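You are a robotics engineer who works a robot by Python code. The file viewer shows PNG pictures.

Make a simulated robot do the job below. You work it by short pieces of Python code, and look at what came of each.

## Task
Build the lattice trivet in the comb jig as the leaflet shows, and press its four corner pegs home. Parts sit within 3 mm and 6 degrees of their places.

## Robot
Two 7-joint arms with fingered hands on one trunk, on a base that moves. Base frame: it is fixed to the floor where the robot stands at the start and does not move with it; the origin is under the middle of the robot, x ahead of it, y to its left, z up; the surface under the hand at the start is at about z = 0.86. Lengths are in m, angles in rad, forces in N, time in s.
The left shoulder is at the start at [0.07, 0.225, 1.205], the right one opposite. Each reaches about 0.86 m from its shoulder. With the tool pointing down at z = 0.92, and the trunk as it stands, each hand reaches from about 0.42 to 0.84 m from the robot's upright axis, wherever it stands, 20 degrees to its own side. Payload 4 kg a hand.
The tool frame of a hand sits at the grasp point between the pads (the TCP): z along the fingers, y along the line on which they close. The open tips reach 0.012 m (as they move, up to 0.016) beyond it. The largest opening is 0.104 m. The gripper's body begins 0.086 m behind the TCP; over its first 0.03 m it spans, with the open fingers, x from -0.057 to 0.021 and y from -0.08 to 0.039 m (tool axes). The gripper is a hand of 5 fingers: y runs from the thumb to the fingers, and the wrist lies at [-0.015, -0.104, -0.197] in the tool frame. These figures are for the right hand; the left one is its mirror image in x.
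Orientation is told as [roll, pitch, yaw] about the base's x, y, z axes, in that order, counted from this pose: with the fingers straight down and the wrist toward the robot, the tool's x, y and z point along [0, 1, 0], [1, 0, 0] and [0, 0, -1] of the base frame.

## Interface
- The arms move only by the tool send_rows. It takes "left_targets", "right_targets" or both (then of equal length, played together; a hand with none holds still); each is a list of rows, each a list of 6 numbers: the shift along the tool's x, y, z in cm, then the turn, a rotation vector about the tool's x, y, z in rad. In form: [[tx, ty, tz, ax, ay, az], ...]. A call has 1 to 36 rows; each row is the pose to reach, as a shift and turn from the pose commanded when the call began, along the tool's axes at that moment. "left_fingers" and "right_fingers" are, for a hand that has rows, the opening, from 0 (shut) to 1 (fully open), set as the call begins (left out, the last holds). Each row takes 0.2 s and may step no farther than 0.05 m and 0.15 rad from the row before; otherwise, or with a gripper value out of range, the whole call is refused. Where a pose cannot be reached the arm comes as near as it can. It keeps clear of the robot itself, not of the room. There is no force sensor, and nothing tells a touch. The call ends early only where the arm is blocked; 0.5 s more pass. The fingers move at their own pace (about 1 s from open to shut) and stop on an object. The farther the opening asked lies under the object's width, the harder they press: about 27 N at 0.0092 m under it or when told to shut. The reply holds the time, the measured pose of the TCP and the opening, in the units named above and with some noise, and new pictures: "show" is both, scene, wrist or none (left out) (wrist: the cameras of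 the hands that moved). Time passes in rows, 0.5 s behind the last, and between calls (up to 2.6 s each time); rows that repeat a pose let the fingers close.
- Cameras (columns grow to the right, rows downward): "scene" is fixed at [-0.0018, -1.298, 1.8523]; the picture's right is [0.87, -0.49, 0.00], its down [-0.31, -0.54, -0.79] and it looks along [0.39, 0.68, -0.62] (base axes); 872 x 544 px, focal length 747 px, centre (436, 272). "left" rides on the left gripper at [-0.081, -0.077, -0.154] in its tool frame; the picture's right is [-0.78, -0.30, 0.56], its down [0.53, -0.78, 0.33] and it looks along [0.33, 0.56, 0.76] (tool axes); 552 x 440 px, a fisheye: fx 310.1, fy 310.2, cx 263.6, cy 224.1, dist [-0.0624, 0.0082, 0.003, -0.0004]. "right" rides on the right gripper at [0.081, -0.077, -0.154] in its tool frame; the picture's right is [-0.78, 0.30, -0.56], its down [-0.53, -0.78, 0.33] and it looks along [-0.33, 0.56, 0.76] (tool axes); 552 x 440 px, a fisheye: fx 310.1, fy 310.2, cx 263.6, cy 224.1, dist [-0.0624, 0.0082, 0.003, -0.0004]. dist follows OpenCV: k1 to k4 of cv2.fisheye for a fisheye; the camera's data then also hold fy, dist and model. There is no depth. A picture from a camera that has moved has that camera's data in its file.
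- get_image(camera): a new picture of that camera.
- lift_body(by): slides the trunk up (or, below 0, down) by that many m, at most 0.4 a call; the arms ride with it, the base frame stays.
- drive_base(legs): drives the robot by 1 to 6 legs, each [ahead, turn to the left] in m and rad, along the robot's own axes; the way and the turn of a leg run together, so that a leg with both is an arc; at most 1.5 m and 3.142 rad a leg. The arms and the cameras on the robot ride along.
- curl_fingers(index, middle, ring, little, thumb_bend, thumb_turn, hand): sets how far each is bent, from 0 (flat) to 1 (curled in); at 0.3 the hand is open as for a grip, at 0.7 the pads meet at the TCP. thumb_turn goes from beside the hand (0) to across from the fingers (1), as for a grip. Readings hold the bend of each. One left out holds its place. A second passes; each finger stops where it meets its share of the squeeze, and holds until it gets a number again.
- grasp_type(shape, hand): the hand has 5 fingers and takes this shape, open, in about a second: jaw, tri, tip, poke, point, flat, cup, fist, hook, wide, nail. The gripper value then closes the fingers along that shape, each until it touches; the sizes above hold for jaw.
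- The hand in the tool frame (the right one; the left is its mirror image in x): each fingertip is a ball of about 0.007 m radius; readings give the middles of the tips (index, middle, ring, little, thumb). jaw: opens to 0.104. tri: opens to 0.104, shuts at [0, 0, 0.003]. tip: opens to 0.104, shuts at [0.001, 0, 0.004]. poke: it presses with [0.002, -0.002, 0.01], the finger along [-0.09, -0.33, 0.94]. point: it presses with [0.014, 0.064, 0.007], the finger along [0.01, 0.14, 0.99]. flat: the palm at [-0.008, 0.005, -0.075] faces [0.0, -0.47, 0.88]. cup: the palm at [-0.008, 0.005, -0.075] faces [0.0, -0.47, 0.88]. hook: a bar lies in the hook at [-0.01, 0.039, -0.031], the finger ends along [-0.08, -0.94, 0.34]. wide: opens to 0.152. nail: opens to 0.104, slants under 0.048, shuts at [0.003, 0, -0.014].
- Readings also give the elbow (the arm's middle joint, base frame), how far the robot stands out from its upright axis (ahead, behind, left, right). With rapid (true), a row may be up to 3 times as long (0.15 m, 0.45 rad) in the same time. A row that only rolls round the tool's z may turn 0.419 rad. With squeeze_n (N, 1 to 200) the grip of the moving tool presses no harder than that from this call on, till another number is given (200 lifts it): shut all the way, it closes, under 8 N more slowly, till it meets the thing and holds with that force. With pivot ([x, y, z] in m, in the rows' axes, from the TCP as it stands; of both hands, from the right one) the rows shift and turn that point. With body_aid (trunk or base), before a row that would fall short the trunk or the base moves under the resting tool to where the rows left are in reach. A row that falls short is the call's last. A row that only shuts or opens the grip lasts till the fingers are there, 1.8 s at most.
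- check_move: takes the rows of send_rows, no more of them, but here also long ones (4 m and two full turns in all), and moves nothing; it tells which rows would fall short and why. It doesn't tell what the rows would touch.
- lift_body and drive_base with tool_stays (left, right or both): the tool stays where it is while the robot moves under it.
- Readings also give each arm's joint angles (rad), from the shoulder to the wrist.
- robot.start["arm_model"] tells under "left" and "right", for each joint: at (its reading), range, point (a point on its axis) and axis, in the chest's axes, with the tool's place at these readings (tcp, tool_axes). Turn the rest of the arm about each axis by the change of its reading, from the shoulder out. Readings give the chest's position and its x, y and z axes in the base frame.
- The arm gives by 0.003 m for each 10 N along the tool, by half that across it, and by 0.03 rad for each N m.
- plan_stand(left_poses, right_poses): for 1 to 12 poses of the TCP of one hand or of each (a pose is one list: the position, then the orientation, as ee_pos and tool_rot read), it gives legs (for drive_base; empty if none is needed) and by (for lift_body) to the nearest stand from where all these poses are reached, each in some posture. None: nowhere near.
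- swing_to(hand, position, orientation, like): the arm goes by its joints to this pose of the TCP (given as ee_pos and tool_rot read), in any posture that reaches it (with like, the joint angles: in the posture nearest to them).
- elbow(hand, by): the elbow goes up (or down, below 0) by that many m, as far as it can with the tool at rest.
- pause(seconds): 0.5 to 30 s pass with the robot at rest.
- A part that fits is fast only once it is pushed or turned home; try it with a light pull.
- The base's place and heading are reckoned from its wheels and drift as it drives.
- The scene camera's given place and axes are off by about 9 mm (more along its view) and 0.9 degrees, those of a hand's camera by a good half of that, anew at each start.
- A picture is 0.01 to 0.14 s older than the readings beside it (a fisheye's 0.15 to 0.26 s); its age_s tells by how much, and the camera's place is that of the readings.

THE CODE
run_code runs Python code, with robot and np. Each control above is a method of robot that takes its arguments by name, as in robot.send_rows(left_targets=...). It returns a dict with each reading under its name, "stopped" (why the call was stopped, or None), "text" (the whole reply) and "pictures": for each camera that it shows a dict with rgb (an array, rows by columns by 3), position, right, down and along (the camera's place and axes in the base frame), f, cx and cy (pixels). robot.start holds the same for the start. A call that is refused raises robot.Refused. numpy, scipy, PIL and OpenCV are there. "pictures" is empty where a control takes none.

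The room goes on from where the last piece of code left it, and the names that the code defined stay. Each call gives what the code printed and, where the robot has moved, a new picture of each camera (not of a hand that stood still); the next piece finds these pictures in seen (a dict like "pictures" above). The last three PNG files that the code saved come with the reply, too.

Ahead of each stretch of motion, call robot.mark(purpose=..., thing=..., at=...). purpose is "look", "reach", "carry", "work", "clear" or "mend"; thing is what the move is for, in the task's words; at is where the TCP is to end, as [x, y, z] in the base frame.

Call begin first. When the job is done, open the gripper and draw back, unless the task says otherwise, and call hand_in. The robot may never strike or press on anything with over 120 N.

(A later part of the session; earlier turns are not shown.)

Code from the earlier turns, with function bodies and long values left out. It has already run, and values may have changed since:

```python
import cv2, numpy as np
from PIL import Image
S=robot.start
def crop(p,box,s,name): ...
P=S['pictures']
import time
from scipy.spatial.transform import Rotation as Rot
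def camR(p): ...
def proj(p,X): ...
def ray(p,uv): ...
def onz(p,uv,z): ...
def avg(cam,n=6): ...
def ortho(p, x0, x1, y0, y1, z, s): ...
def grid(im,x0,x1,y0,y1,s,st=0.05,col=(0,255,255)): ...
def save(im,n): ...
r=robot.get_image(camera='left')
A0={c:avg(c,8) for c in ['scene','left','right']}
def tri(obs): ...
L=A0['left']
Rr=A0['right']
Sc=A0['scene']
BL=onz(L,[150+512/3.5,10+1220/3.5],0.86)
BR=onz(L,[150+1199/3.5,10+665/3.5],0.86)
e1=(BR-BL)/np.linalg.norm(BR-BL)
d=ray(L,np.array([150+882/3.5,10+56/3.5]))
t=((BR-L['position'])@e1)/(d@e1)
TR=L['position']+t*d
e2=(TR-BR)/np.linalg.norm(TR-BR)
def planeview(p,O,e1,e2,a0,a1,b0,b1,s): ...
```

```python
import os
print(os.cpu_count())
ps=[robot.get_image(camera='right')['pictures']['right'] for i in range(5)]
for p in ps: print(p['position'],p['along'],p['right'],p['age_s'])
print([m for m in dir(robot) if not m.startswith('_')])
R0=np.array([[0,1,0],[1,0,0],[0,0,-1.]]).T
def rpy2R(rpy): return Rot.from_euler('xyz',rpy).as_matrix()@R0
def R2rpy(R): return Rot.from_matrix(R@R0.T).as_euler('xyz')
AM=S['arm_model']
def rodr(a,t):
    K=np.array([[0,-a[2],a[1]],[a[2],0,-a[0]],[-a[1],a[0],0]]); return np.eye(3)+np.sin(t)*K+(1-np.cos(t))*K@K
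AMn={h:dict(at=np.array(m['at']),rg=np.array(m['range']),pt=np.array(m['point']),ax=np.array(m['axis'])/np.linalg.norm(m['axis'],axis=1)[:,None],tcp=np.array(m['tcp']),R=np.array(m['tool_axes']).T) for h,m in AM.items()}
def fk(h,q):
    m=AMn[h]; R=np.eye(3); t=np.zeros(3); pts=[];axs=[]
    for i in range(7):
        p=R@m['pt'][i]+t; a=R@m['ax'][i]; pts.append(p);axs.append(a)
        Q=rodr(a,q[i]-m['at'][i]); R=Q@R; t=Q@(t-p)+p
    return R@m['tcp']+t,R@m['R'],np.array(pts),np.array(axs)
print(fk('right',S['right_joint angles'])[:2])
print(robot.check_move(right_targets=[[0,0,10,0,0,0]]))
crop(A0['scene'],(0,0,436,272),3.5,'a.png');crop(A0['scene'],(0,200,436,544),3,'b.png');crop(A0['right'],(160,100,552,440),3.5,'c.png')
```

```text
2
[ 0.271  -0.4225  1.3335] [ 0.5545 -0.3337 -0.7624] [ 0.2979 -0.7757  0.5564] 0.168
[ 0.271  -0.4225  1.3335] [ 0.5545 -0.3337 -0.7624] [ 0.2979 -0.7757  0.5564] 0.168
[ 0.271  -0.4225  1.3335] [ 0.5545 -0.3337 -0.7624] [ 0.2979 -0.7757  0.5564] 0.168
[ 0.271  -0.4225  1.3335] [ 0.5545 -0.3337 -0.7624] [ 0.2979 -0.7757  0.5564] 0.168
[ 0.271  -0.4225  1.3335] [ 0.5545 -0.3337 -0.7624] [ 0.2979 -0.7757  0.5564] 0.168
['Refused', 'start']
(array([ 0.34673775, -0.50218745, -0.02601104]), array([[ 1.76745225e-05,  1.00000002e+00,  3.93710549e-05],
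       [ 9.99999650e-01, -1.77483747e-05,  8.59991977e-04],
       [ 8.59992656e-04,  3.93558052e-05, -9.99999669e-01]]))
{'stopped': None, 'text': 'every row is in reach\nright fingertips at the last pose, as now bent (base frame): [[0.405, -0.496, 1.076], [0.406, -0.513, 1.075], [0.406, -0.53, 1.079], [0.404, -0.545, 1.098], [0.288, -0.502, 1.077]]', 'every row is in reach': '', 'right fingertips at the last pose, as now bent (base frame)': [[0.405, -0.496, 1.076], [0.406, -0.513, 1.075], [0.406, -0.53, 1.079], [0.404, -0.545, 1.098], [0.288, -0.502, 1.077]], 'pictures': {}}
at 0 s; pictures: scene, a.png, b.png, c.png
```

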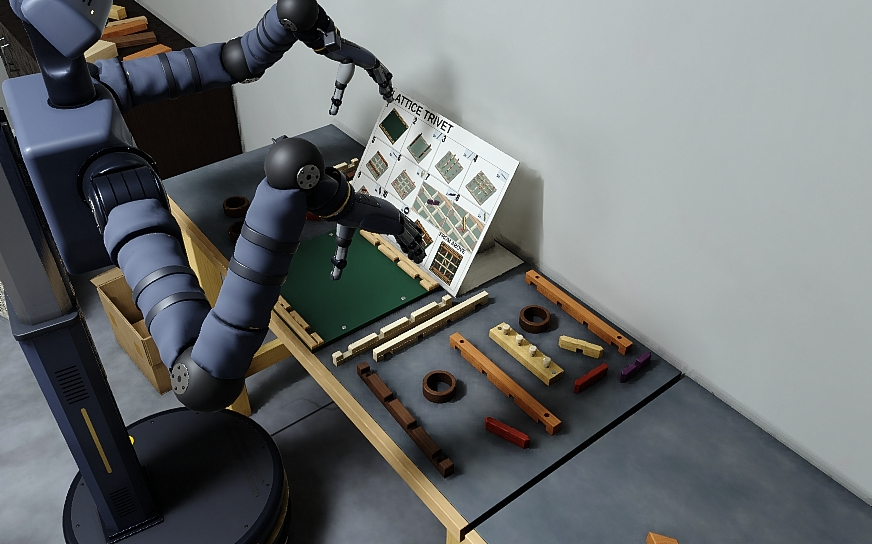

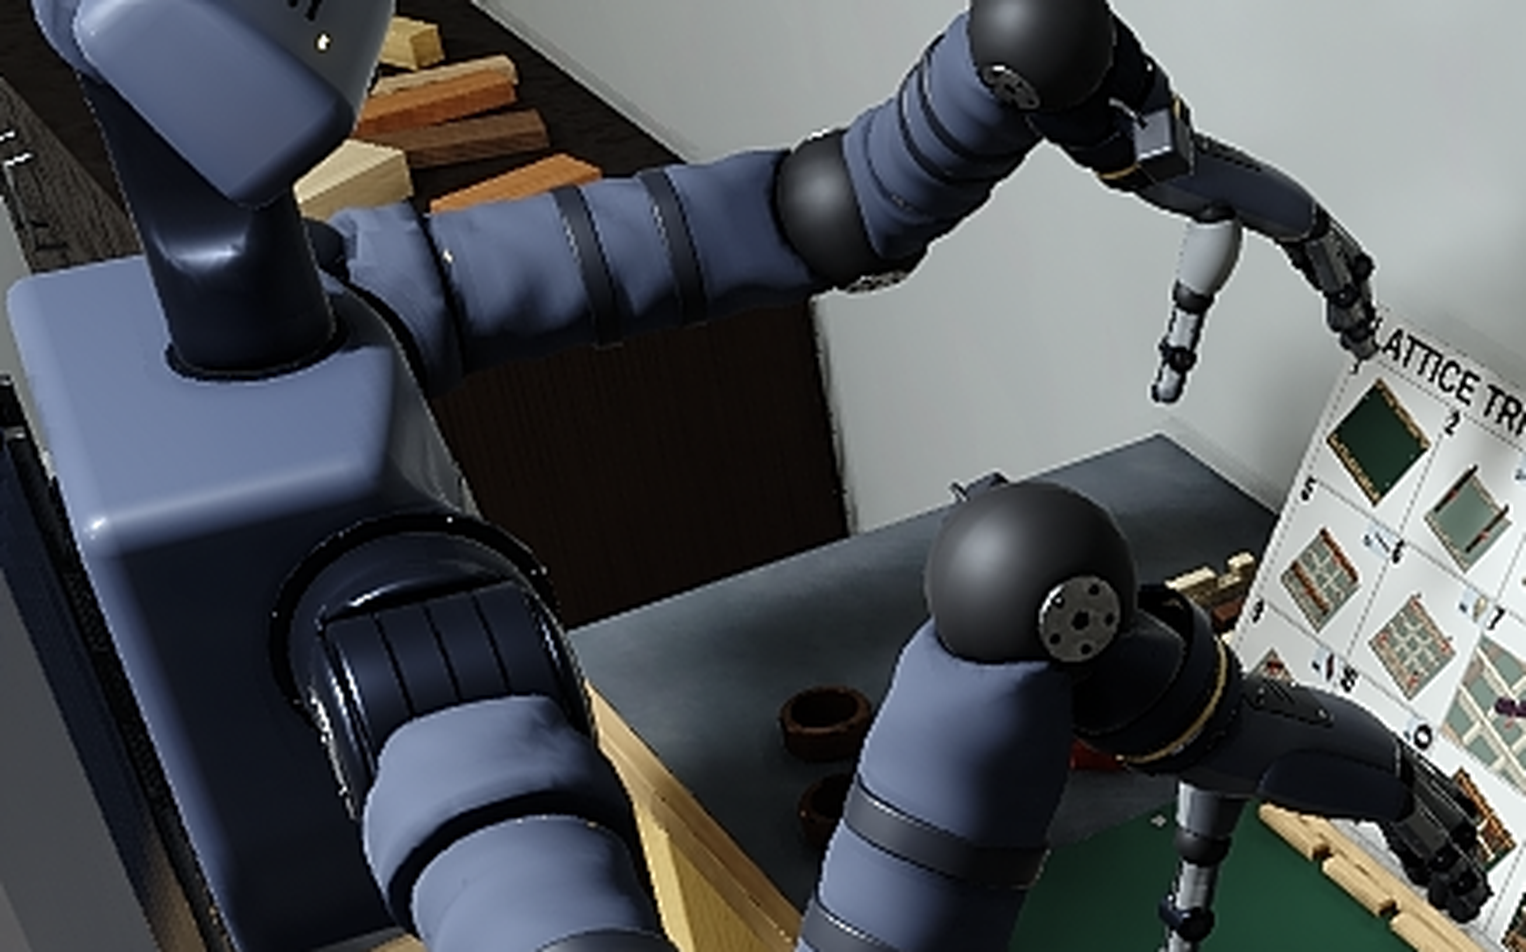

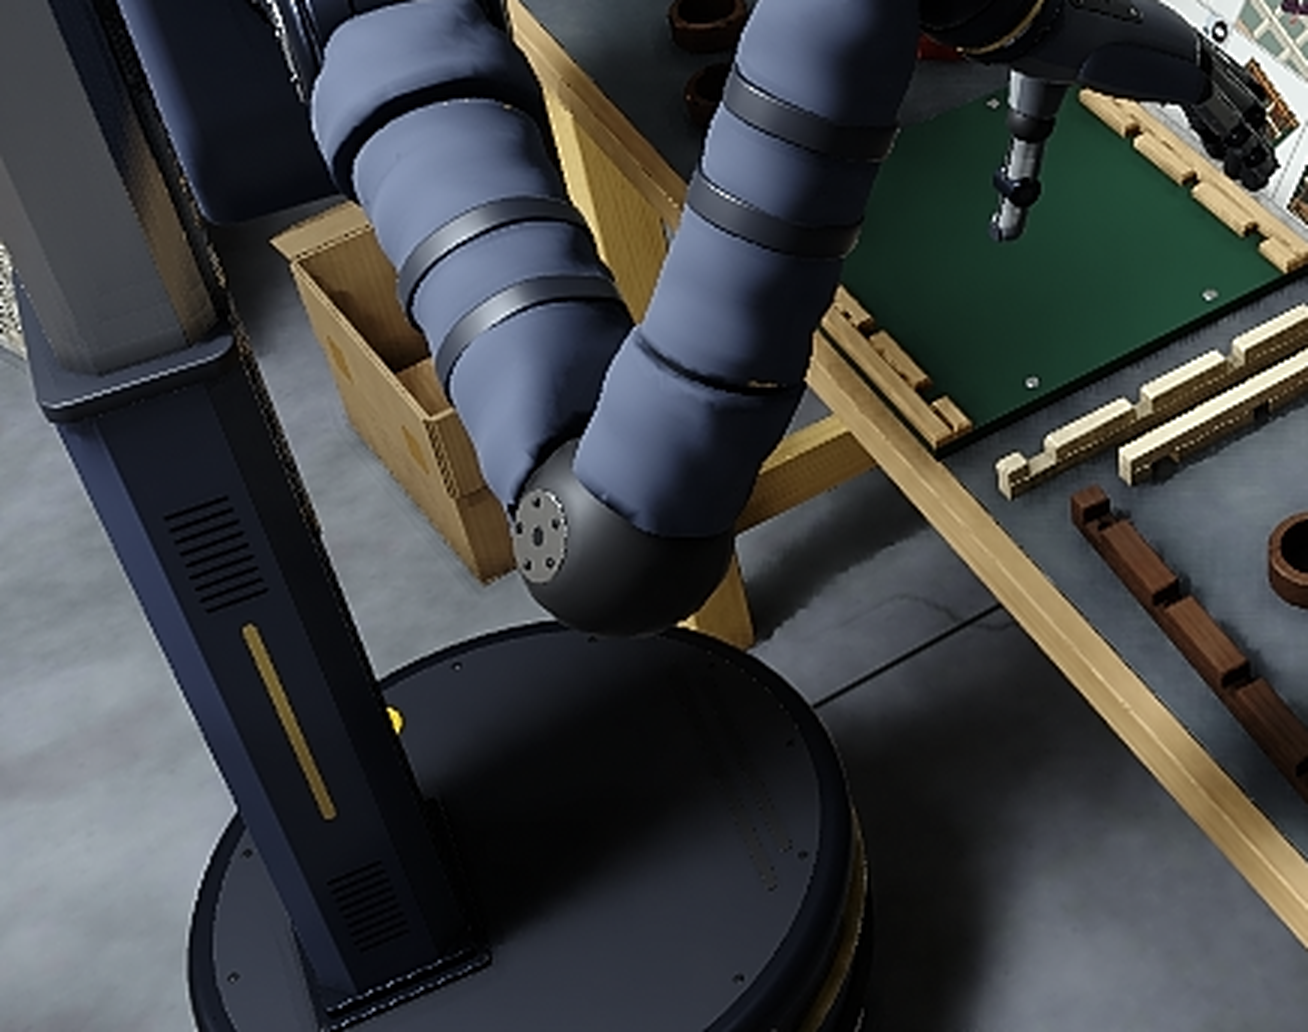

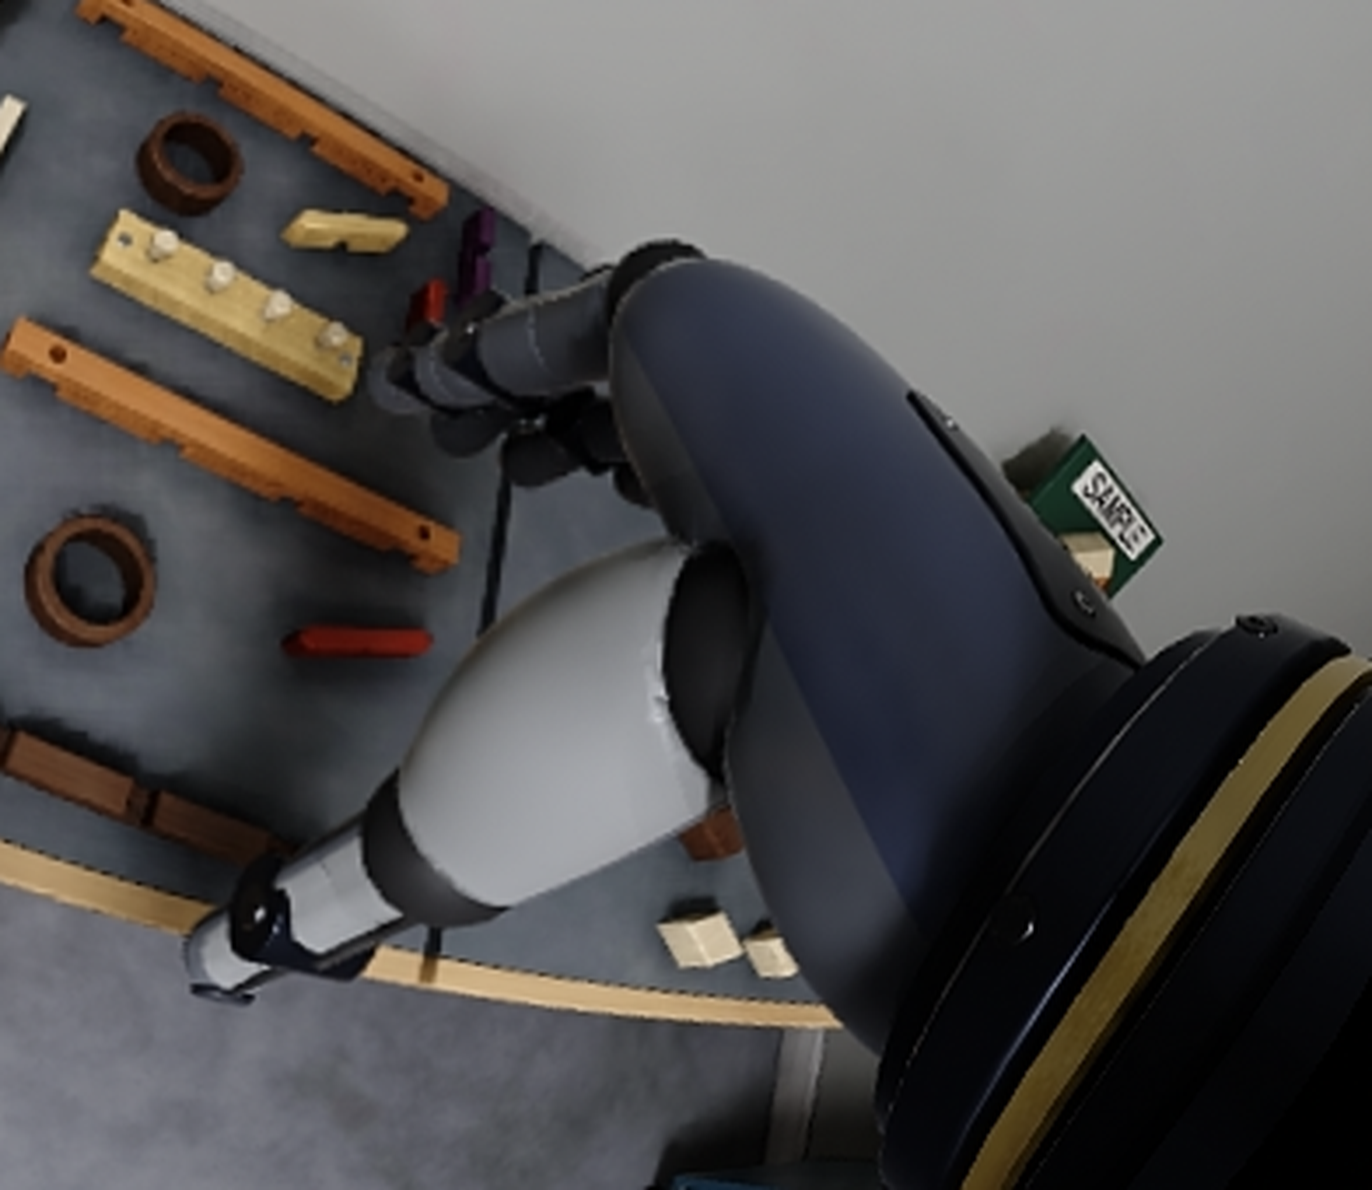

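```python
print([np.abs(ps[0]['rgb'].astype(int)-p['rgb']).mean() for p in ps])
D=np.radians
def pose(x,y,z,yaw,pitch=0,roll=0): return [x,y,z,D(roll),D(pitch),D(yaw)]
JC=np.array([0.425,-0.152]); JA=D(7.6)
def J(u,v): return JC+np.array([np.cos(JA)*u-np.sin(JA)*v,np.sin(JA)*u+np.cos(JA)*v])
z=0.885
Rjig=[pose(*J(0,-.1125),z,97.6),pose(*J(0,-.0375),z,97.6),pose(*J(-.0375,0),z,7.6),pose(*J(-.1125,0),z,7.6),pose(*J(.1125,0),z,7.6)]
Rpick=[pose(.365,-.56,z,5),pose(.45,-.35,z,98),pose(.52,-.378,z,98),pose(.555,-.57,z,7),pose(.785,-.485,z,7),pose(.65,-.585,z+.02,7),pose(.73,-.575,z,35)]
Lp=[pose(*J(0,.1125),z,-82.4),pose(*J(0,.0375),z,-82.4),pose(*J(.0375,0),z,7.6),pose(.5,.15,z,-82),pose(.53,.19,z,-82),pose(.5,.23,z,-82),pose(.33,.25,z,0),pose(.36,.05,z,-82)]
print(robot.plan_stand(right_poses=Rjig)['text'])
print(robot.plan_stand(right_poses=Rpick)['text'])
print(robot.plan_stand(left_poses=Lp)['text'])
print(robot.plan_stand(right_poses=Rjig+Rpick,left_poses=Lp)['text'])
print(robot.plan_stand(right_poses=[pose(.8,-.66,z,100)])['text'])
print(robot.plan_stand(right_poses=[pose(.8,-.66,z,-80)])['text'])
```

```text
[np.float64(0.0), np.float64(13.175498188405797), np.float64(4.226001866490997), np.float64(3.542812637241985), np.float64(6.36604770531401)]
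legs: []
by: 0.1
legs: [[0.0, -0.321], [0.2372, 0.0], [0.0, 0.321]]
by: 0.0
legs: []
by: 0.1
legs: [[0.0, -0.588], [0.2704, 0.0], [0.0, 0.588]]
by: 0.1
legs: [[0.0, -0.895], [0.4802, 0.0], [0.0, 0.895]]
by: 0.0
legs: [[0.0, -0.785], [0.3182, 0.0], [0.0, 0.785]]
by: 0.0
at 0 s; pictures: scene
```

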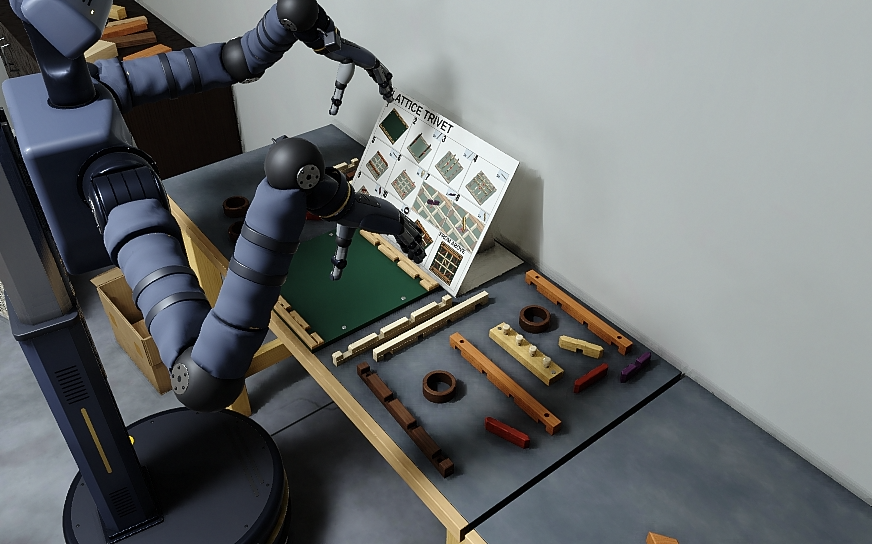

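```python
crop(A0['right'],(0,60,300,380),4,'a.png');crop(A0['left'],(280,30,552,440),3.5,'b.png');crop(A0['scene'],(260,200,700,544),3.2,'c.png')
def onplane(p,uv,ax,val):
    d=ray(p,np.array(uv,float)); return p['position']+d*(val-p['position'][ax])/d[ax]
for uv in [(27,150),(110,134),(70,273),(112,265)]: print(uv,onplane(Sc,uv,1,-0.14))
print('leg foot',onz(Sc,[250,416],0), 'box',onz(Sc,[162,394],0))
```

```text
(27, 150) [-0.04228577 -0.14        1.30987619]
(110, 134) [ 0.07542684 -0.14        1.30581017]
(70, 273) [-0.04765264 -0.14        1.0794191 ]
(112, 265) [ 0.0180094  -0.14        1.07134557]
leg foot [ 2.73707319e-01  3.98824399e-01 -2.22044605e-16] box [0.0502398  0.63558896 0.        ]
at 0 s; pictures: a.png, b.png, c.png
```

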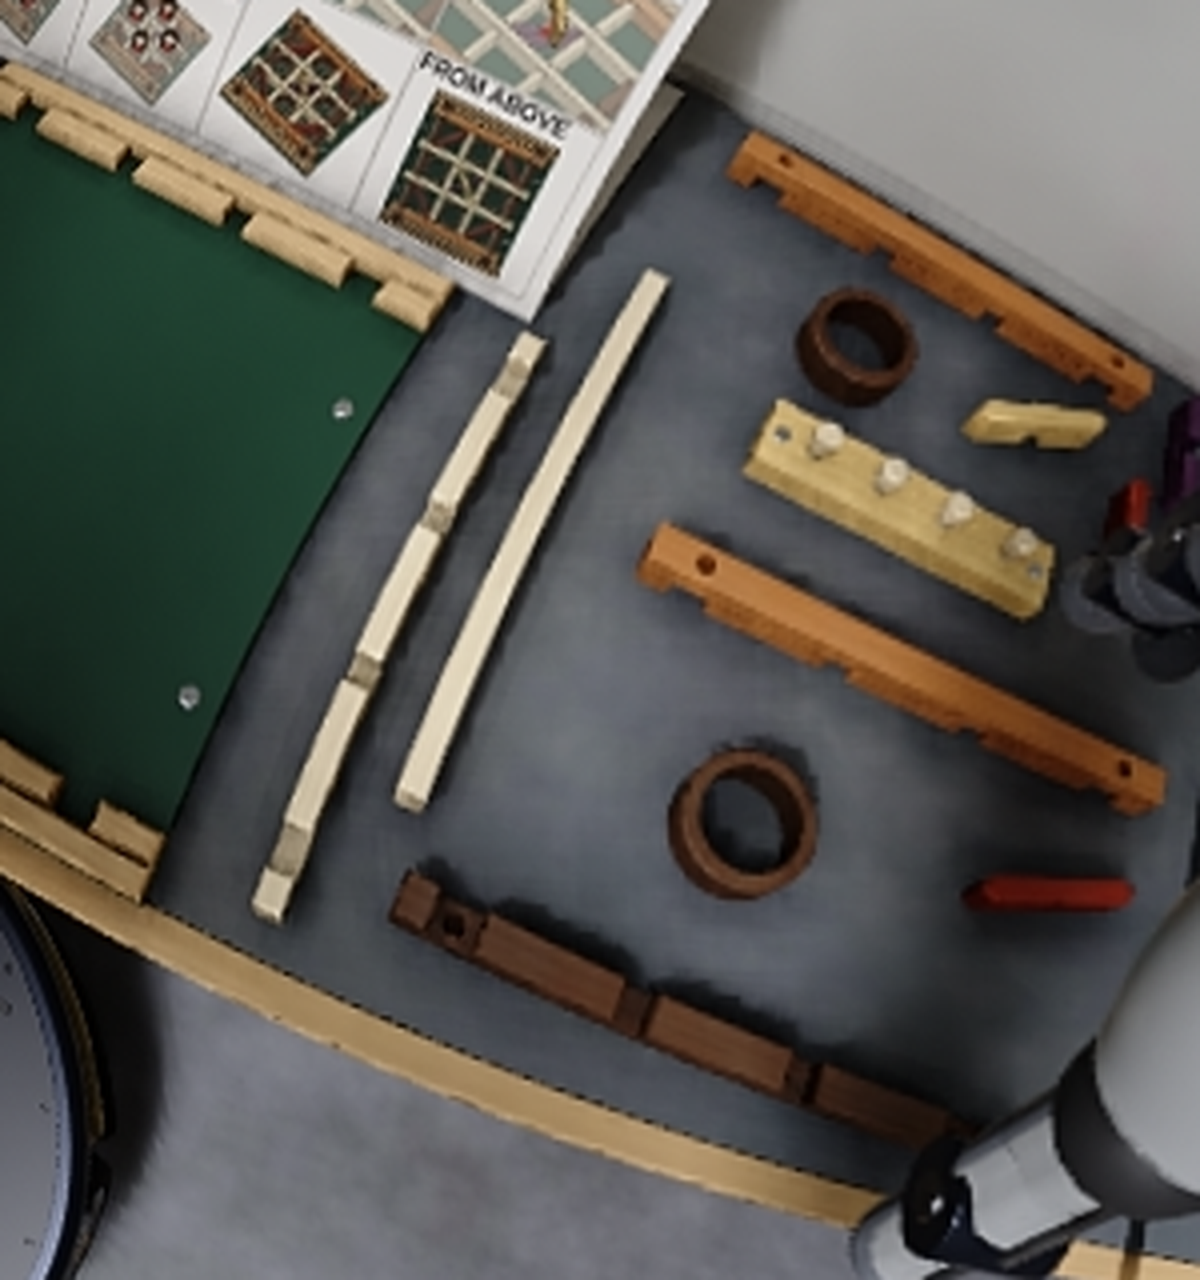

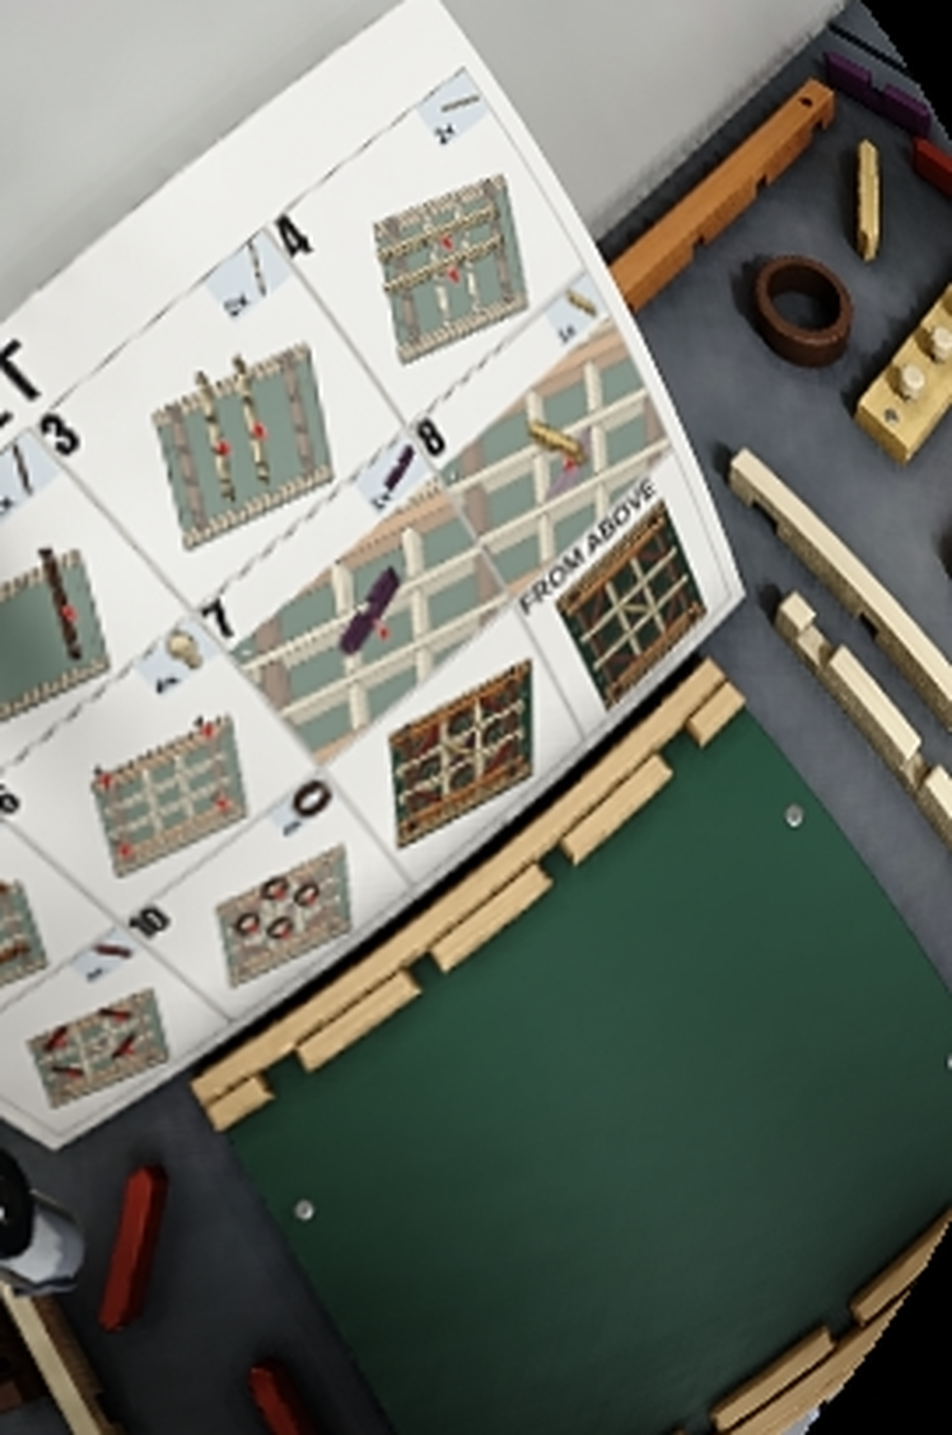

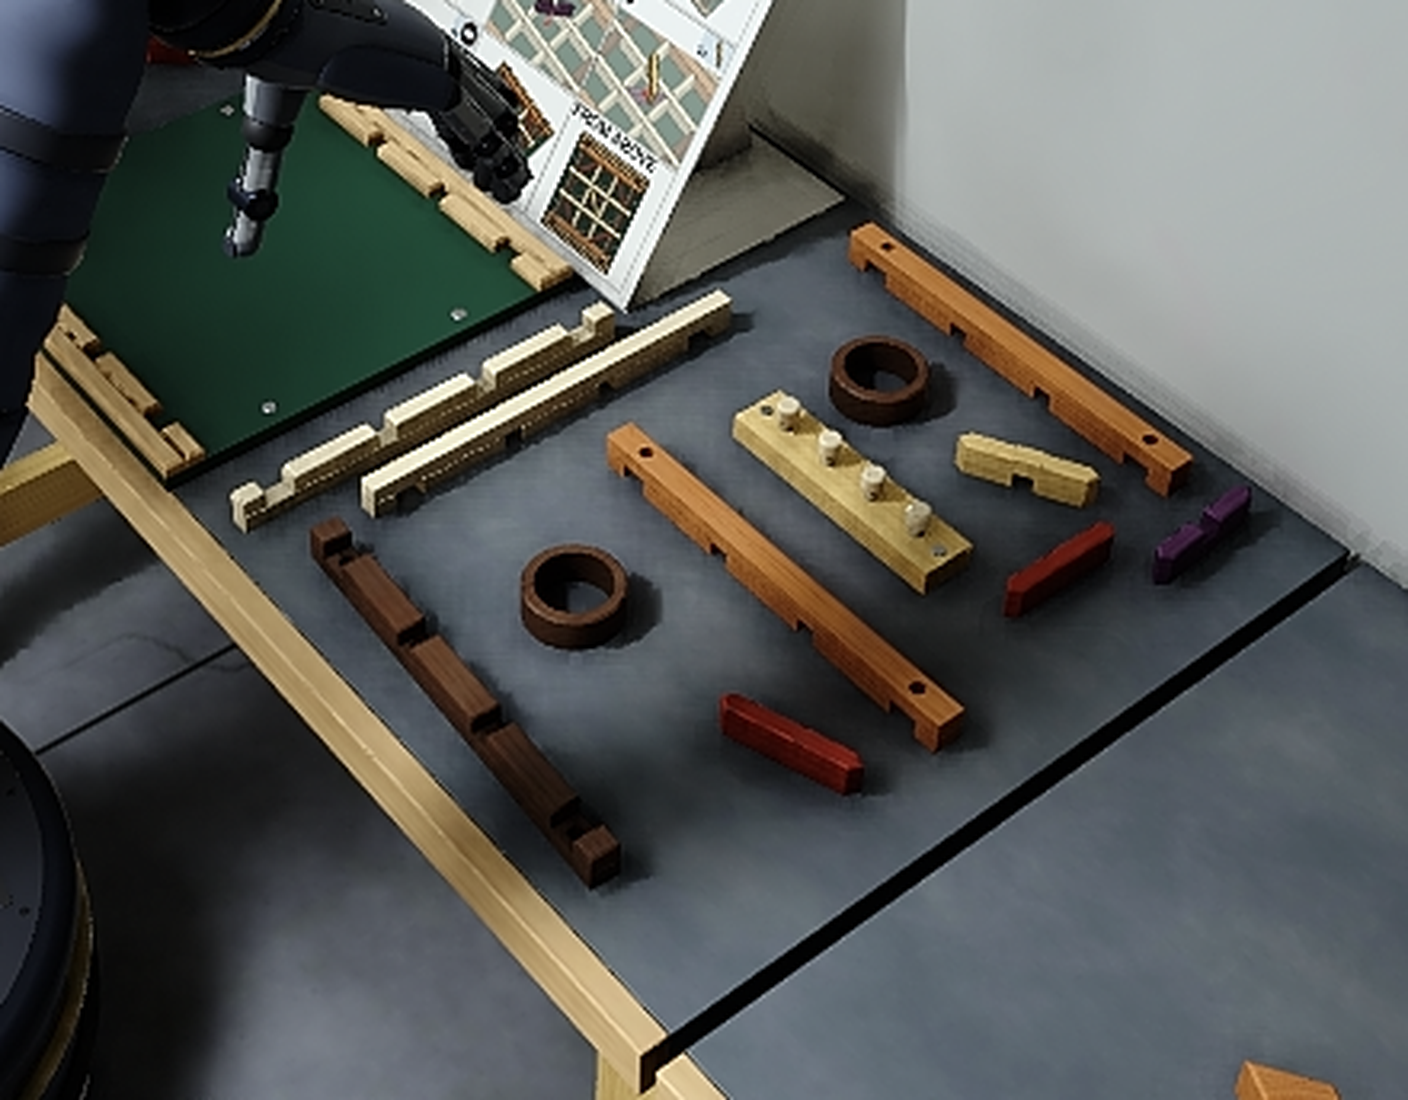

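```python
from scipy.optimize import least_squares
def cR(c): return np.array(c)/4+[0,60]-.5
def cL(c): return np.array(c)/3.5+[280,30]-.5
def cS(c): return np.array(c)/3.2+[260,200]-.5
pts={'sFR':dict(right=cR((343,410)),left=cL((795,816)),scene=cS((459,315))),
'sNR':dict(right=cR((189,697)),scene=cS((269,408))),
'sFL':dict(left=cL((305,1210)),scene=cS((227,110))),
'o2L':dict(right=cR((786,160)),scene=cS((887,247))),
'o2R':dict(right=cR((1118,360)),left=cL((808,102)),scene=cS((1150,440))),
'o1L':dict(right=cR((707,565)),scene=cS((646,453))),
'o1R':dict(right=cR((1126,770)),scene=cS((918,688))),
'bL':dict(right=cR((783,434)),left=cL((892,416)),scene=cS((767,411))),
'bR':dict(right=cR((1034,571)),scene=cS((939,551))),
'leafBR':dict(right=cR((531,320)),left=cL((746,598)),scene=cS((624,311))),
'peg1':dict(right=cR((830,435)),left=cL((908,377)),scene=cS((790,405))),
'peg4':dict(right=cR((1023,541)),scene=cS((919,511))),
'ldF':dict(right=cR((655,277)),left=cL((742,460)),scene=cS((720,297))),
'leafTR':dict(left=np.array([150+882/3.5,10+56/3.5])-.5,scene=np.array([330+948/5,80+410/5])-.5),
'foot':dict(right=cR((686,91)),scene=cS((844,199)))}
def corr(p,d):
    q=dict(p); R=camR(p); q['position']=p['position']+R@d[:3]; R=R@Rot.from_rotvec(d[3:6]).as_matrix()
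    q['right'],q['down'],q['along']=R.T; return q
cams=['scene','left','right']; names=list(pts)
X0=np.array([tri([(A0[c],uv) for c,uv in pts[n].items()])[0] for n in names])
def res(x):
    cs={c:corr(A0[c],x[6*i:6*i+6]) for i,c in enumerate(cams)}; X=x[18:].reshape(-1,3); r=[]
    for n,Xi in zip(names,X):
        for c,uv in pts[n].items(): r+=list((proj(cs[c],Xi)-uv)/0.4)
    r+=list(x[:6]/[.005,.005,.009,.009,.009,.009])+list(x[6:12]/[.003,.003,.003,.005,.005,.005])+list(x[12:18]/[.003,.003,.003,.005,.005,.005])
    g=dict(zip(names,X))
    for a,b in [('sFR','sNR'),('sFR','sFL'),('o2L','o2R'),('o2L','o1L'),('o1L','o1R'),('bL','bR')]: r.append((g[a][2]-g[b][2])/0.0003)
    return np.array(r)
so=least_squares(res,np.r_[np.zeros(18),X0.ravel()])
print(np.round(so.x[:18].reshape(3,6),4),np.sqrt(np.mean(so.fun**2)))
G=dict(zip(names,so.x[18:].reshape(-1,3)))
for n in names: print(n,np.round(G[n],4))
for a,b in [('sFR','sNR'),('sFR','sFL'),('o2L','o2R'),('o1L','o1R'),('peg1','peg4')]: print(a,b,np.linalg.norm(G[a]-G[b]),np.degrees(np.arctan2(*(G[a]-G[b])[1::-1])))
C0={c:corr(A0[c],so.x[6*i:6*i+6]) for i,c in enumerate(cams)}
SCD=so.x[:6].copy()
```

```text
[[-0.0031  0.0026 -0.0027 -0.012   0.0052 -0.0018]
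 [ 0.0027 -0.0018  0.0025 -0.0039 -0.0034 -0.0069]
 [-0.0001 -0.0019 -0.0037 -0.0012  0.0005  0.001 ]] 0.4759947908045528
sFR [ 0.5065 -0.2796  0.8691]
sNR [ 0.3674 -0.2993  0.8691]
sFL [ 0.4681 -0.0066  0.8692]
o2L [ 0.7716 -0.3687  0.881 ]
o2R [ 0.8006 -0.5903  0.881 ]
o1L [ 0.5379 -0.4541  0.881 ]
o1R [ 0.57   -0.6757  0.8811]
bL [ 0.6236 -0.4529  0.8734]
bR [ 0.644  -0.5957  0.8734]
leafBR [ 0.6036 -0.3202  0.8618]
peg1 [ 0.6275 -0.4697  0.8894]
peg4 [ 0.6417 -0.5777  0.89  ]
ldF [ 0.6518 -0.3574  0.8812]
leafTR [ 0.7531 -0.3009  1.1246]
foot [ 0.7922 -0.294   0.8621]
sFR sNR 0.14042311342465355 8.102985044831943
sFR sFL 0.2756804428276195 -81.99435020302941
o2L o2R 0.2234878859569091 97.47449391222932
o1L o1R 0.22385799816893928 98.23801850779549
peg1 peg4 0.10894220009684709 97.47684161841056
at 0 s; pictures: none, as the robot has not moved
```

```python
def ik(h,p,R,q0,it=60,wnull=0.05):
    m=AMn[h]; q=np.array(q0,float); lo,hi=m['rg'].T; mid=(lo+hi)/2; hw=(hi-lo)/2
    for k in range(it):
        pp,RR,P,A=fk(h,q)
        E=R@RR.T; er=Rot.from_matrix(E).as_rotvec(); e=np.r_[p-pp,er*0.3]
        Jm=np.r_[np.cross(A,pp-P).T,A.T*0.3]
        n=np.linalg.norm(e)
        if n<2e-4 and k>it//3: break
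        if n>0.15: e*=0.15/n
        w=np.ones(7)
        for rep in range(3):
            Jw=Jm*w; Ji=Jw.T@np.linalg.inv(Jw@Jw.T+1e-4*np.eye(6))
            g=-((q-mid)/hw)**5*wnull*(k<it-12)*4
            dq=(Ji@e+(np.eye(7)-Ji@Jw)@(g*w))*w
            bad=((q+dq>hi)|(q+dq<lo))&(w>0)
            if not bad.any(): break
            w[bad]=0
        q=np.clip(q+dq,lo,hi)
    pp,RR,P,A=fk(h,q)
    return q,np.linalg.norm(p-pp)+0.3*np.linalg.norm(Rot.from_matrix(R@RR.T).as_rotvec())
def boxd(p,lo,hi): return np.linalg.norm(np.maximum(np.maximum(lo-p,p-hi),0),axis=-1)
def clear(h,q):
    pp,RR,P,A=fk(h,q); s=1 if h=='right' else -1
    sp=[(P[3]+(P[5]-P[3])*t,0.055) for t in np.linspace(0,1,6)]+[(P[5]+(pp-P[5])*t,0.05) for t in (0.25,0.5)]+[(pp+RR@[s*.081,-.077,-.154],0.03)]
    return min(min(boxd(c,np.array([-.07,-.15,-.135]),np.array([.09,.15,.35])),boxd(c,np.array([-.22,-.06,-1]),np.array([-.05,.06,.3])))-r for c,r in sp)
def tochest(ps,st):
    x,y,hd,lift=st; Rz=Rot.from_euler('z',hd).as_matrix()
    return Rz.T@(np.array(ps[:3])-[x,y,1.2048+lift]),Rz.T@rpy2R(ps[3:])
QS={'right':[[0.3,0.8,0.8,1.6,1.2,-1.2,0.2],[0.6,1.2,1.2,1.2,1.0,-1.0,0.0]],'left':[[0.3,0.8,-0.8,1.6,-1.2,-1.2,-0.2],[0.6,1.2,-1.2,1.2,-1.0,-1.0,0.0]]}
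print(fk('left',[0.023*-1, 1.239, -0.997, 1.998, -1.449, -1.946, -0.155])[0])
for h in ['left','right']:
    for q in QS[h]: print(h,np.round(fk(h,q)[0],3),np.round(fk(h,q)[2][3],3))
st=(0,0,0,0.1)
for h,Ls in [('right',Rjig+Rpick[:4]),('left',Lp)]:
    q=S[h+'_joint angles']
    for ps_ in Ls:
        qq,e=ik(h,*tochest(ps_,st),q); print(h,np.round(ps_[:3],2),round(np.degrees(ps_[5])),np.round(qq,2),round(e,4),round(clear(h,qq),3),np.round(fk(h,qq)[2][3],2))
```

```text
[ 0.34312365  0.47980289 -0.18016273]
left [ 0.575  0.44  -0.253] [ 0.154  0.452 -0.225]
left [ 0.558  0.699 -0.224] [ 0.153  0.526 -0.109]
right [ 0.523 -0.599 -0.053] [ 0.148 -0.471 -0.205]
right [ 0.295 -0.864  0.192] [ 0.134 -0.539 -0.08 ]
right [ 0.44 -0.26  0.88] 98 [ 0.41  0.85 -0.58  1.59  1.56 -1.39 -1.39] 0.0 0.279 [ 0.18 -0.47 -0.2 ]
right [ 0.43 -0.19  0.88] 98 [ 0.45  0.77 -0.69  1.7   1.46 -1.32 -1.2 ] 0.0 0.262 [ 0.19 -0.45 -0.21]
right [ 0.39 -0.16  0.88] 8 [-0.04  0.62 -0.61  2.25  0.07 -1.3   0.72] 0.0 0.144 [ 0.08 -0.41 -0.28]
right [ 0.31 -0.17  0.88] 8 [-0.45  0.45 -0.37  2.41 -0.07 -1.23  0.48] 0.0001 0.09 [-0.04 -0.36 -0.28]
right [ 0.54 -0.14  0.88] 8 [ 0.63  0.64 -1.04  1.79  0.36 -1.16  0.9 ] 0.0 0.236 [ 0.24 -0.41 -0.22]
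right [ 0.36 -0.56  0.88] 5 [-0.3   0.57  0.72  1.65  1.02 -1.23 -0.66] 0.0 0.239 [ 0.01 -0.41 -0.26]
right [ 0.45 -0.35  0.88] 98 [ 0.44  0.92 -0.53  1.38  1.65 -1.48 -1.62] 0.0 0.29 [ 0.17 -0.48 -0.18]
right [ 0.52 -0.38  0.88] 98 [ 0.75  0.79 -0.71  0.95  1.65 -1.55 -1.8 ] 0.0 0.285 [ 0.25 -0.45 -0.17]
right [ 0.56 -0.57  0.88] 7 [ 0.39  0.87 -0.1   1.01  1.19 -0.95 -0.6 ] 0.0 0.285 [ 0.17 -0.48 -0.19]
left [ 0.41 -0.04  0.88] -82 [ 0.87  0.46 -1.41  1.76  1.06 -0.89 -0.22] 0.0 0.226 [ 0.3   0.35 -0.19]
left [ 0.42 -0.11  0.88] -82 [ 0.91  0.24 -1.45  1.59  1.03 -0.89 -0.15] 0.0 0.221 [ 0.33  0.29 -0.2 ]
left [ 0.46 -0.15  0.88] 8 [ 0.9  -0.13 -1.56  1.38  0.26 -1.6   1.65] 0.0001 0.189 [ 0.32  0.16 -0.2 ]
left [0.5  0.15 0.88] -82 [ 0.84  0.77 -1.19  1.55  1.57 -0.95 -0.92] 0.0 0.283 [ 0.26  0.44 -0.16]
left [0.53 0.19 0.88] -82 [ 0.85  0.77 -1.13  1.4   1.66 -1.02 -1.08] 0.0 0.284 [ 0.26  0.44 -0.16]
left [0.5  0.23 0.88] -82 [ 0.79  0.9  -1.11  1.49  1.72 -1.   -1.13] 0.0 0.298 [ 0.23  0.47 -0.15]
left [0.33 0.25 0.88] 0 [ 0.51  1.27 -1.46  2.38 -0.03 -1.11  1.55] 0.0001 0.143 [ 0.13  0.53 -0.1 ]
left [0.36 0.05 0.88] -82 [ 0.75  0.77 -1.38  2.03  1.04 -0.85 -0.26] 0.0 0.192 [ 0.24  0.44 -0.18]
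at 0 s; pictures: none, as the robot has not moved
```

```python
JC=np.array([0.4175,-0.153]); JA=D(8.0)
def margin(h,q):
    lo,hi=AMn[h]['rg'].T; m=np.minimum(q-lo,hi-q); m[3]=min(hi[3]-q[3],(q[3]-0.35)); return m.min()
def best(h,ps_,st):
    out=[]
    for q0 in ([0.5,0.8,-0.7,1.5,1.2,-1.2,-0.5],[0.3,1.3,-1.0,2.0,0.0,-1.2,1.0]):
        q,e=ik(h,*tochest(ps_,st),q0,it=36)
        sc=min(margin(h,q)/0.2,clear(h,q)/0.04,3) if e<0.002 else -e*100
        out.append((sc,q))
        if sc>1: break
    return max(out,key=lambda a:a[0])
z=0.885
T2=[('o2pick','right',pose(.786,-.48,z,7.5)),('o1pick','right',pose(.554,-.565,z,8)),('oFar','right',pose(*J(.112,0),z+.05,8)),('oNear','right',pose(*J(-.112,0),z+.05,8)),
('peg4','right',pose(.642,-.578,z,8)),('pegNL','right',pose(*J(-.112,.112),z+.05,80)),('pegFL','right',pose(*J(.112,.112),z+.05,60)),('pegNR','right',pose(*J(-.112,-.112),z+.05,60)),
('purp','right',pose(.785,-.655,z,100)),('yel','right',pose(.72,-.575,z,37)),('redF','right',pose(.705,-.64,z,100)),('redN','right',pose(.5,-.675,z,30)),
('c53','right',pose(*J(0,0),z+.05,53)),('c-37','right',pose(*J(0,0),z+.05,-37)),('c143','right',pose(*J(0,0),z+.05,143)),
('Lred','left',pose(.48,.085,z,-28)),('Lring','left',pose(.33,.25,z,-40)),('LNL','left',pose(*J(-.075,.075),z+.05,-37)),('LFR','left',pose(*J(.075,-.075),z+.05,-37))]
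t=time.time()
print(' '*26,' '.join('%6s'%n for n,_,_ in T2))
for st in [(0.2,-0.15,0,0.1),(0.2,-0.15,0,0.2),(0.15,-0.2,0.3,0.1),(0.2,-0.25,0.4,0.1),(0.2,-0.25,0.4,0.2),(0.2,-0.35,0.5,0.1),(0.2,-0.35,0.8,0.1),(0.15,-0.4,0.14,0.1),(0.25,-0.4,0.6,0.1),(0.25,-0.3,0.8,0.1)]:
    print('%26s'%str(st),' '.join('%6.1f'%best(h,p_,st)[0] for n,h,p_ in T2))
print(time.time()-t)
```

```text
o2pick o1pick   oFar  oNear   peg4  pegNL  pegFL  pegNR   purp    yel   redF   redN    c53   c-37   c143   Lred  Lring    LNL    LFR
      (0.2, -0.15, 0, 0.1)    3.0    2.2    1.3   -0.4    3.0   -0.4    2.3  -12.8   -7.9    3.0    0.4    3.0   -5.9   -0.4    1.8    0.5    1.8   -9.4    1.4
      (0.2, -0.15, 0, 0.2)    3.0    3.0    2.5    0.0    3.0    0.4    2.9    0.6  -13.9    3.0   -4.5    2.2    1.4    0.3    3.0    2.1    3.0    0.9    2.6
    (0.15, -0.2, 0.3, 0.1)    3.0    1.9    0.9   -0.4    3.0    0.2    2.4  -12.3   -4.8    3.0    1.8    3.0    0.1  -17.0    1.9    2.0    2.5   -8.9    2.4
    (0.2, -0.25, 0.4, 0.1)    3.0    1.0    1.2   -1.2    1.8   -0.3    2.4   -9.2    2.0    3.0    3.0    0.9    0.3   -0.8    1.5    2.0    1.9  -11.5    1.6
    (0.2, -0.25, 0.4, 0.2)    3.0    2.5    2.3   -0.8    1.1    2.0    2.9    0.3   -1.4    3.0    2.9    3.0    1.6   -0.1    2.7    3.0    3.0    0.8    2.8
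    (0.2, -0.35, 0.5, 0.1)    2.7    0.2    1.0   -1.3    1.0    0.8    2.2   -4.5    3.0    2.6    1.8    1.5    1.4  -24.5    2.6    3.0    3.0   -1.5    1.5
    (0.2, -0.35, 0.8, 0.1)    2.1    0.5    1.0   -1.2    1.1    1.4    2.3   -4.9    1.8    1.3    1.3    0.8    0.7  -26.3    1.5    3.0    3.0    0.7    2.6
   (0.15, -0.4, 0.14, 0.1)    3.0    1.1    0.4   -0.1    2.3    0.0    0.0    0.1    1.1    3.0    3.0    1.2    1.4  -14.8    1.3    3.0    2.4    0.1    1.0
    (0.25, -0.4, 0.6, 0.1)    1.8   -3.4    0.6   -0.7    0.3    0.6    1.7   -0.4    1.7    1.5    1.3    1.0    1.1  -28.5    2.8    3.0    3.0    0.2    1.2
    (0.25, -0.3, 0.8, 0.1)    1.7    0.9    1.0   -1.4    0.3   -0.1    1.6   -0.8    1.4    0.9    1.2    0.5   -0.2  -27.1    0.6    3.0    3.0   -1.6    1.7
1.8484408855438232
at 0 s; pictures: none, as the robot has not moved
```

```python
LB=G['leafBR'].copy(); LT=G['leafTR'].copy()
le1=np.array([-np.sin(JA),np.cos(JA),0]); le2=(LT-LB)-((LT-LB)@le1)*le1; LH=np.linalg.norm(le2); le2/=LH; le3=np.cross(le1,le2)
U=np.array([np.cos(JA),np.sin(JA),0]); WALL=G['foot']@U+0.012
def leafd(p):
    d=np.atleast_2d(p)-LB; l=np.stack([d@le1,d@le2,d@le3],-1); return boxd(l,np.array([0,0,0]),np.array([0.42,LH,0]))
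def wclear(h,q,st):
    pp,RR,P,A=fk(h,q); s=1 if h=='right' else -1
    x,y,hd,lift=st; Rz=Rot.from_euler('z',hd).as_matrix()
    sp=[(P[1]+(P[3]-P[1])*t,0.06) for t in (0.5,1)]+[(P[3]+(P[5]-P[3])*t,0.055) for t in np.linspace(0,1,6)]+[(P[5]+(pp-P[5])*t,0.05) for t in (0.25,0.45)]+[(pp+RR@[s*.081,-.077,-.154],0.03)]
    c=np.array([Rz@a+[x,y,1.2048+lift] for a,r in sp]); r=np.array([r for a,r in sp])
    return min((leafd(c)-r).min(),(WALL-c@U-r).min(),(c[:,2]-0.89-r).min())
def best(h,ps_,st):
    out=[]
    for q0 in ([0.5,0.8,-0.7,1.5,1.2,-1.2,-0.5],[0.3,1.3,-1.0,2.0,0.0,-1.2,1.0]):
        q,e=ik(h,*tochest(ps_,st),q0,it=30)
        sc=min(margin(h,q)/0.2,clear(h,q)/0.04,wclear(h,q,st)/0.02,3) if e<0.002 else -e*100
        out.append((sc,q))
        if sc>1: break
    return max(out,key=lambda a:a[0])
zz=z+.05
T2=[('o2pick','right',[pose(.786,-.48,z,7.5)]),('oFar','right',[pose(*J(.112,0),zz,8)]),
('peg4','right',[pose(.642,-.578,z,8)]),('pegNL','right',[pose(*J(-.112,.112),zz,a) for a in (98,130)]),('pegFL','right',[pose(*J(.112,.112),zz,60)]),('pegNR','right',[pose(*J(-.112,-.112),zz,a) for a in (98,130)]),
('purp','right',[pose(.785,-.655,z,100)]),('yel','right',[pose(.72,-.575,z,37)]),('redF','right',[pose(.705,-.64,z,100)]),('redN','right',[pose(.5,-.675,z,30)]),('ringN','right',[pose(.45,-.525,z,53)]),
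('c53','right',[pose(*J(0,0),zz,53)]),('c143','right',[pose(*J(0,0),zz,a) for a in (143,-37)]),('NR53','right',[pose(*J(-.075,-.075),zz,53)]),('FL53','right',[pose(*J(.075,.075),zz,53)]),
('Lred','left',[pose(.48,.085,z,-28)]),('Lred2','left',[pose(.36,.045,z,-80)]),('Lring','left',[pose(.33,.25,z,-40)]),('LNL','left',[pose(*J(-.075,.075),zz,-37)]),('LFR','left',[pose(*J(.075,-.075),zz,-37)])]
t=time.time(); rng=np.random.default_rng(0); outs=[]
while time.time()-t<50:
    st=tuple(np.round([rng.uniform(.08,.25),rng.uniform(-.5,-.2),rng.uniform(0.1,.9),rng.uniform(.08,.22)],2))
    sc=[]
    for n,h,pp_ in T2:
        sc.append(max(best(h,p_,st)[0] for p_ in pp_))
        if sc[-1]<0.3: break
    if len(sc)==len(T2): outs.append((min(sc),st,sc))
outs.sort(reverse=True)
print(' '*26,' '.join('%5s'%n[:5] for n,_,_ in T2))
for m,st,sc in outs[:12]: print('%26s'%str([float(a) for a in st]),' '.join('%5.1f'%a for a in sc))
```

```text
o2pic  oFar  peg4 pegNL pegFL pegNR  purp   yel  redF  redN ringN   c53  c143  NR53  FL53  Lred Lred2 Lring   LNL   LFR
at 0 s; pictures: none, as the robot has not moved
```

```python
print(' '*26,' '.join('%5s'%n[:5] for n,_,_ in T2))
for st in [(0.2,-0.27,0.4,0.18),(0.18,-0.33,0.45,0.16),(0.15,-0.4,0.35,0.15),(0.2,-0.35,0.7,0.15),(0.2,-0.4,0.5,0.2),(0.16,-0.45,0.6,0.15)]:
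    print('%26s'%str(st),' '.join('%5.1f'%max(best(h,p_,st)[0] for p_ in pp_) for n,h,pp_ in T2))
st=(0.18,-0.33,0.45,0.16)
for n,h,pp_ in T2:
    sc,q=best(h,pp_[-1],st); print(n,np.round(q,2),'m %.2f self %.3f world %.3f'%(margin(h,q),clear(h,q),wclear(h,q,st)))
```

```text
o2pic  oFar  peg4 pegNL pegFL pegNR  purp   yel  redF  redN ringN   c53  c143  NR53  FL53  Lred Lred2 Lring   LNL   LFR
   (0.2, -0.27, 0.4, 0.18)   2.6   1.9   2.7   2.5   2.7   0.7  -0.2   2.7   2.7   0.7   2.0   1.5   2.7   0.8   2.8   2.7   2.7   2.7   0.5   2.4
 (0.18, -0.33, 0.45, 0.16)   2.6   1.5   1.5   2.0   2.2   0.8  -0.2   2.7   2.7   1.9   1.3   1.9   3.0   0.9   2.4   2.7   2.7   2.7   0.6   2.4
  (0.15, -0.4, 0.35, 0.15)   2.6   1.1   2.4   1.0   1.0   1.9  -0.2   2.7   2.7   1.7   1.0   2.1   2.3   1.5   1.3   2.7   2.7   2.7   1.0   2.3
   (0.2, -0.35, 0.7, 0.15)   2.6   1.1   1.7   2.5   3.0   0.3  -0.2   2.1   2.7   1.2   1.2   1.5   2.4   0.8   2.5   2.7   2.7   2.7   1.0   2.8
     (0.2, -0.4, 0.5, 0.2)   2.6   1.3   2.3   1.2   1.4   2.0  -0.2   2.7   2.7   2.4   1.6   2.3   2.9   1.9   1.7   2.7   2.7   2.4   1.6   2.7
  (0.16, -0.45, 0.6, 0.15)   2.6   1.4   1.7   1.2   1.5   1.8  -0.2   2.7   2.7   1.4   0.7   2.3   2.9   1.9   1.7   2.7   2.7  -0.4   2.0   3.0
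o2pick [ 0.    0.88 -0.38  1.73  0.32 -0.93  0.89] m 0.78 self 0.270 world 0.052
oFar [ 0.15  0.   -0.96  1.85 -0.5  -1.71  1.15] m 0.30 self 0.131 world 0.090
peg4 [-0.86  1.13  0.01  2.07  0.01 -0.7   1.36] m 0.29 self 0.254 world 0.053
pegNL [ 0.46 -0.01 -1.37  1.75  0.68 -1.22 -0.36] m 0.39 self 0.127 world 0.103
pegFL [ 0.48  0.05 -1.12  1.65  0.11 -1.27  0.6 ] m 0.45 self 0.164 world 0.103
pegNR [ 0.4   0.71 -1.49  2.35  0.64 -1.04 -0.32] m 0.16 self 0.085 world 0.103
purp [ 0.37  1.02 -0.45  0.75  1.86 -1.41 -1.99] m 0.40 self 0.303 world -0.004
yel [-0.47  1.34 -0.28  1.75  0.87 -0.26  0.35] m 0.68 self 0.323 world 0.053
redF [-0.16  1.2  -0.28  1.25  2.05 -1.14 -1.87] m 0.81 self 0.326 world 0.053
redN [ 0.44  1.69 -2.08  2.01 -1.32 -0.74  2.63] m 0.37 self 0.265 world 0.053
ringN [-0.6   1.48 -0.93  2.26 -0.97 -0.64  1.81] m 0.26 self 0.188 world 0.053
c53 [ 0.05  0.22 -1.14  2.12 -0.26 -1.44  0.68] m 0.39 self 0.094 world 0.090
c143 [-0.26 -0.36 -0.9   1.72 -1.1  -1.88  1.66] m 0.04 self 0.009 world 0.095
NR53 [-0.02  0.46 -1.4   2.32 -0.46 -1.48  0.9 ] m 0.19 self 0.045 world 0.103
FL53 [ 0.33  0.09 -1.12  1.83 -0.07 -1.39  0.71] m 0.49 self 0.146 world 0.103
Lred [ 0.21  0.88 -0.64  1.71  1.19 -0.81 -0.59] m 0.80 self 0.268 world 0.053
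Lred2 [ 0.18  1.03 -0.73  1.79  1.59 -1.14 -1.52] m 0.72 self 0.275 world 0.053
Lring [-0.04  1.15 -0.35  1.36  1.93 -1.   -1.57] m 0.93 self 0.318 world 0.053
LNL [-0.21  1.08 -0.73  2.39  0.57 -0.77 -0.06] m 0.12 self 0.121 world 0.103
LFR [ 0.33  0.4  -1.06  2.04  0.44 -1.17  0.08] m 0.47 self 0.150 world 0.103
at 0 s; pictures: none, as the robot has not moved
```

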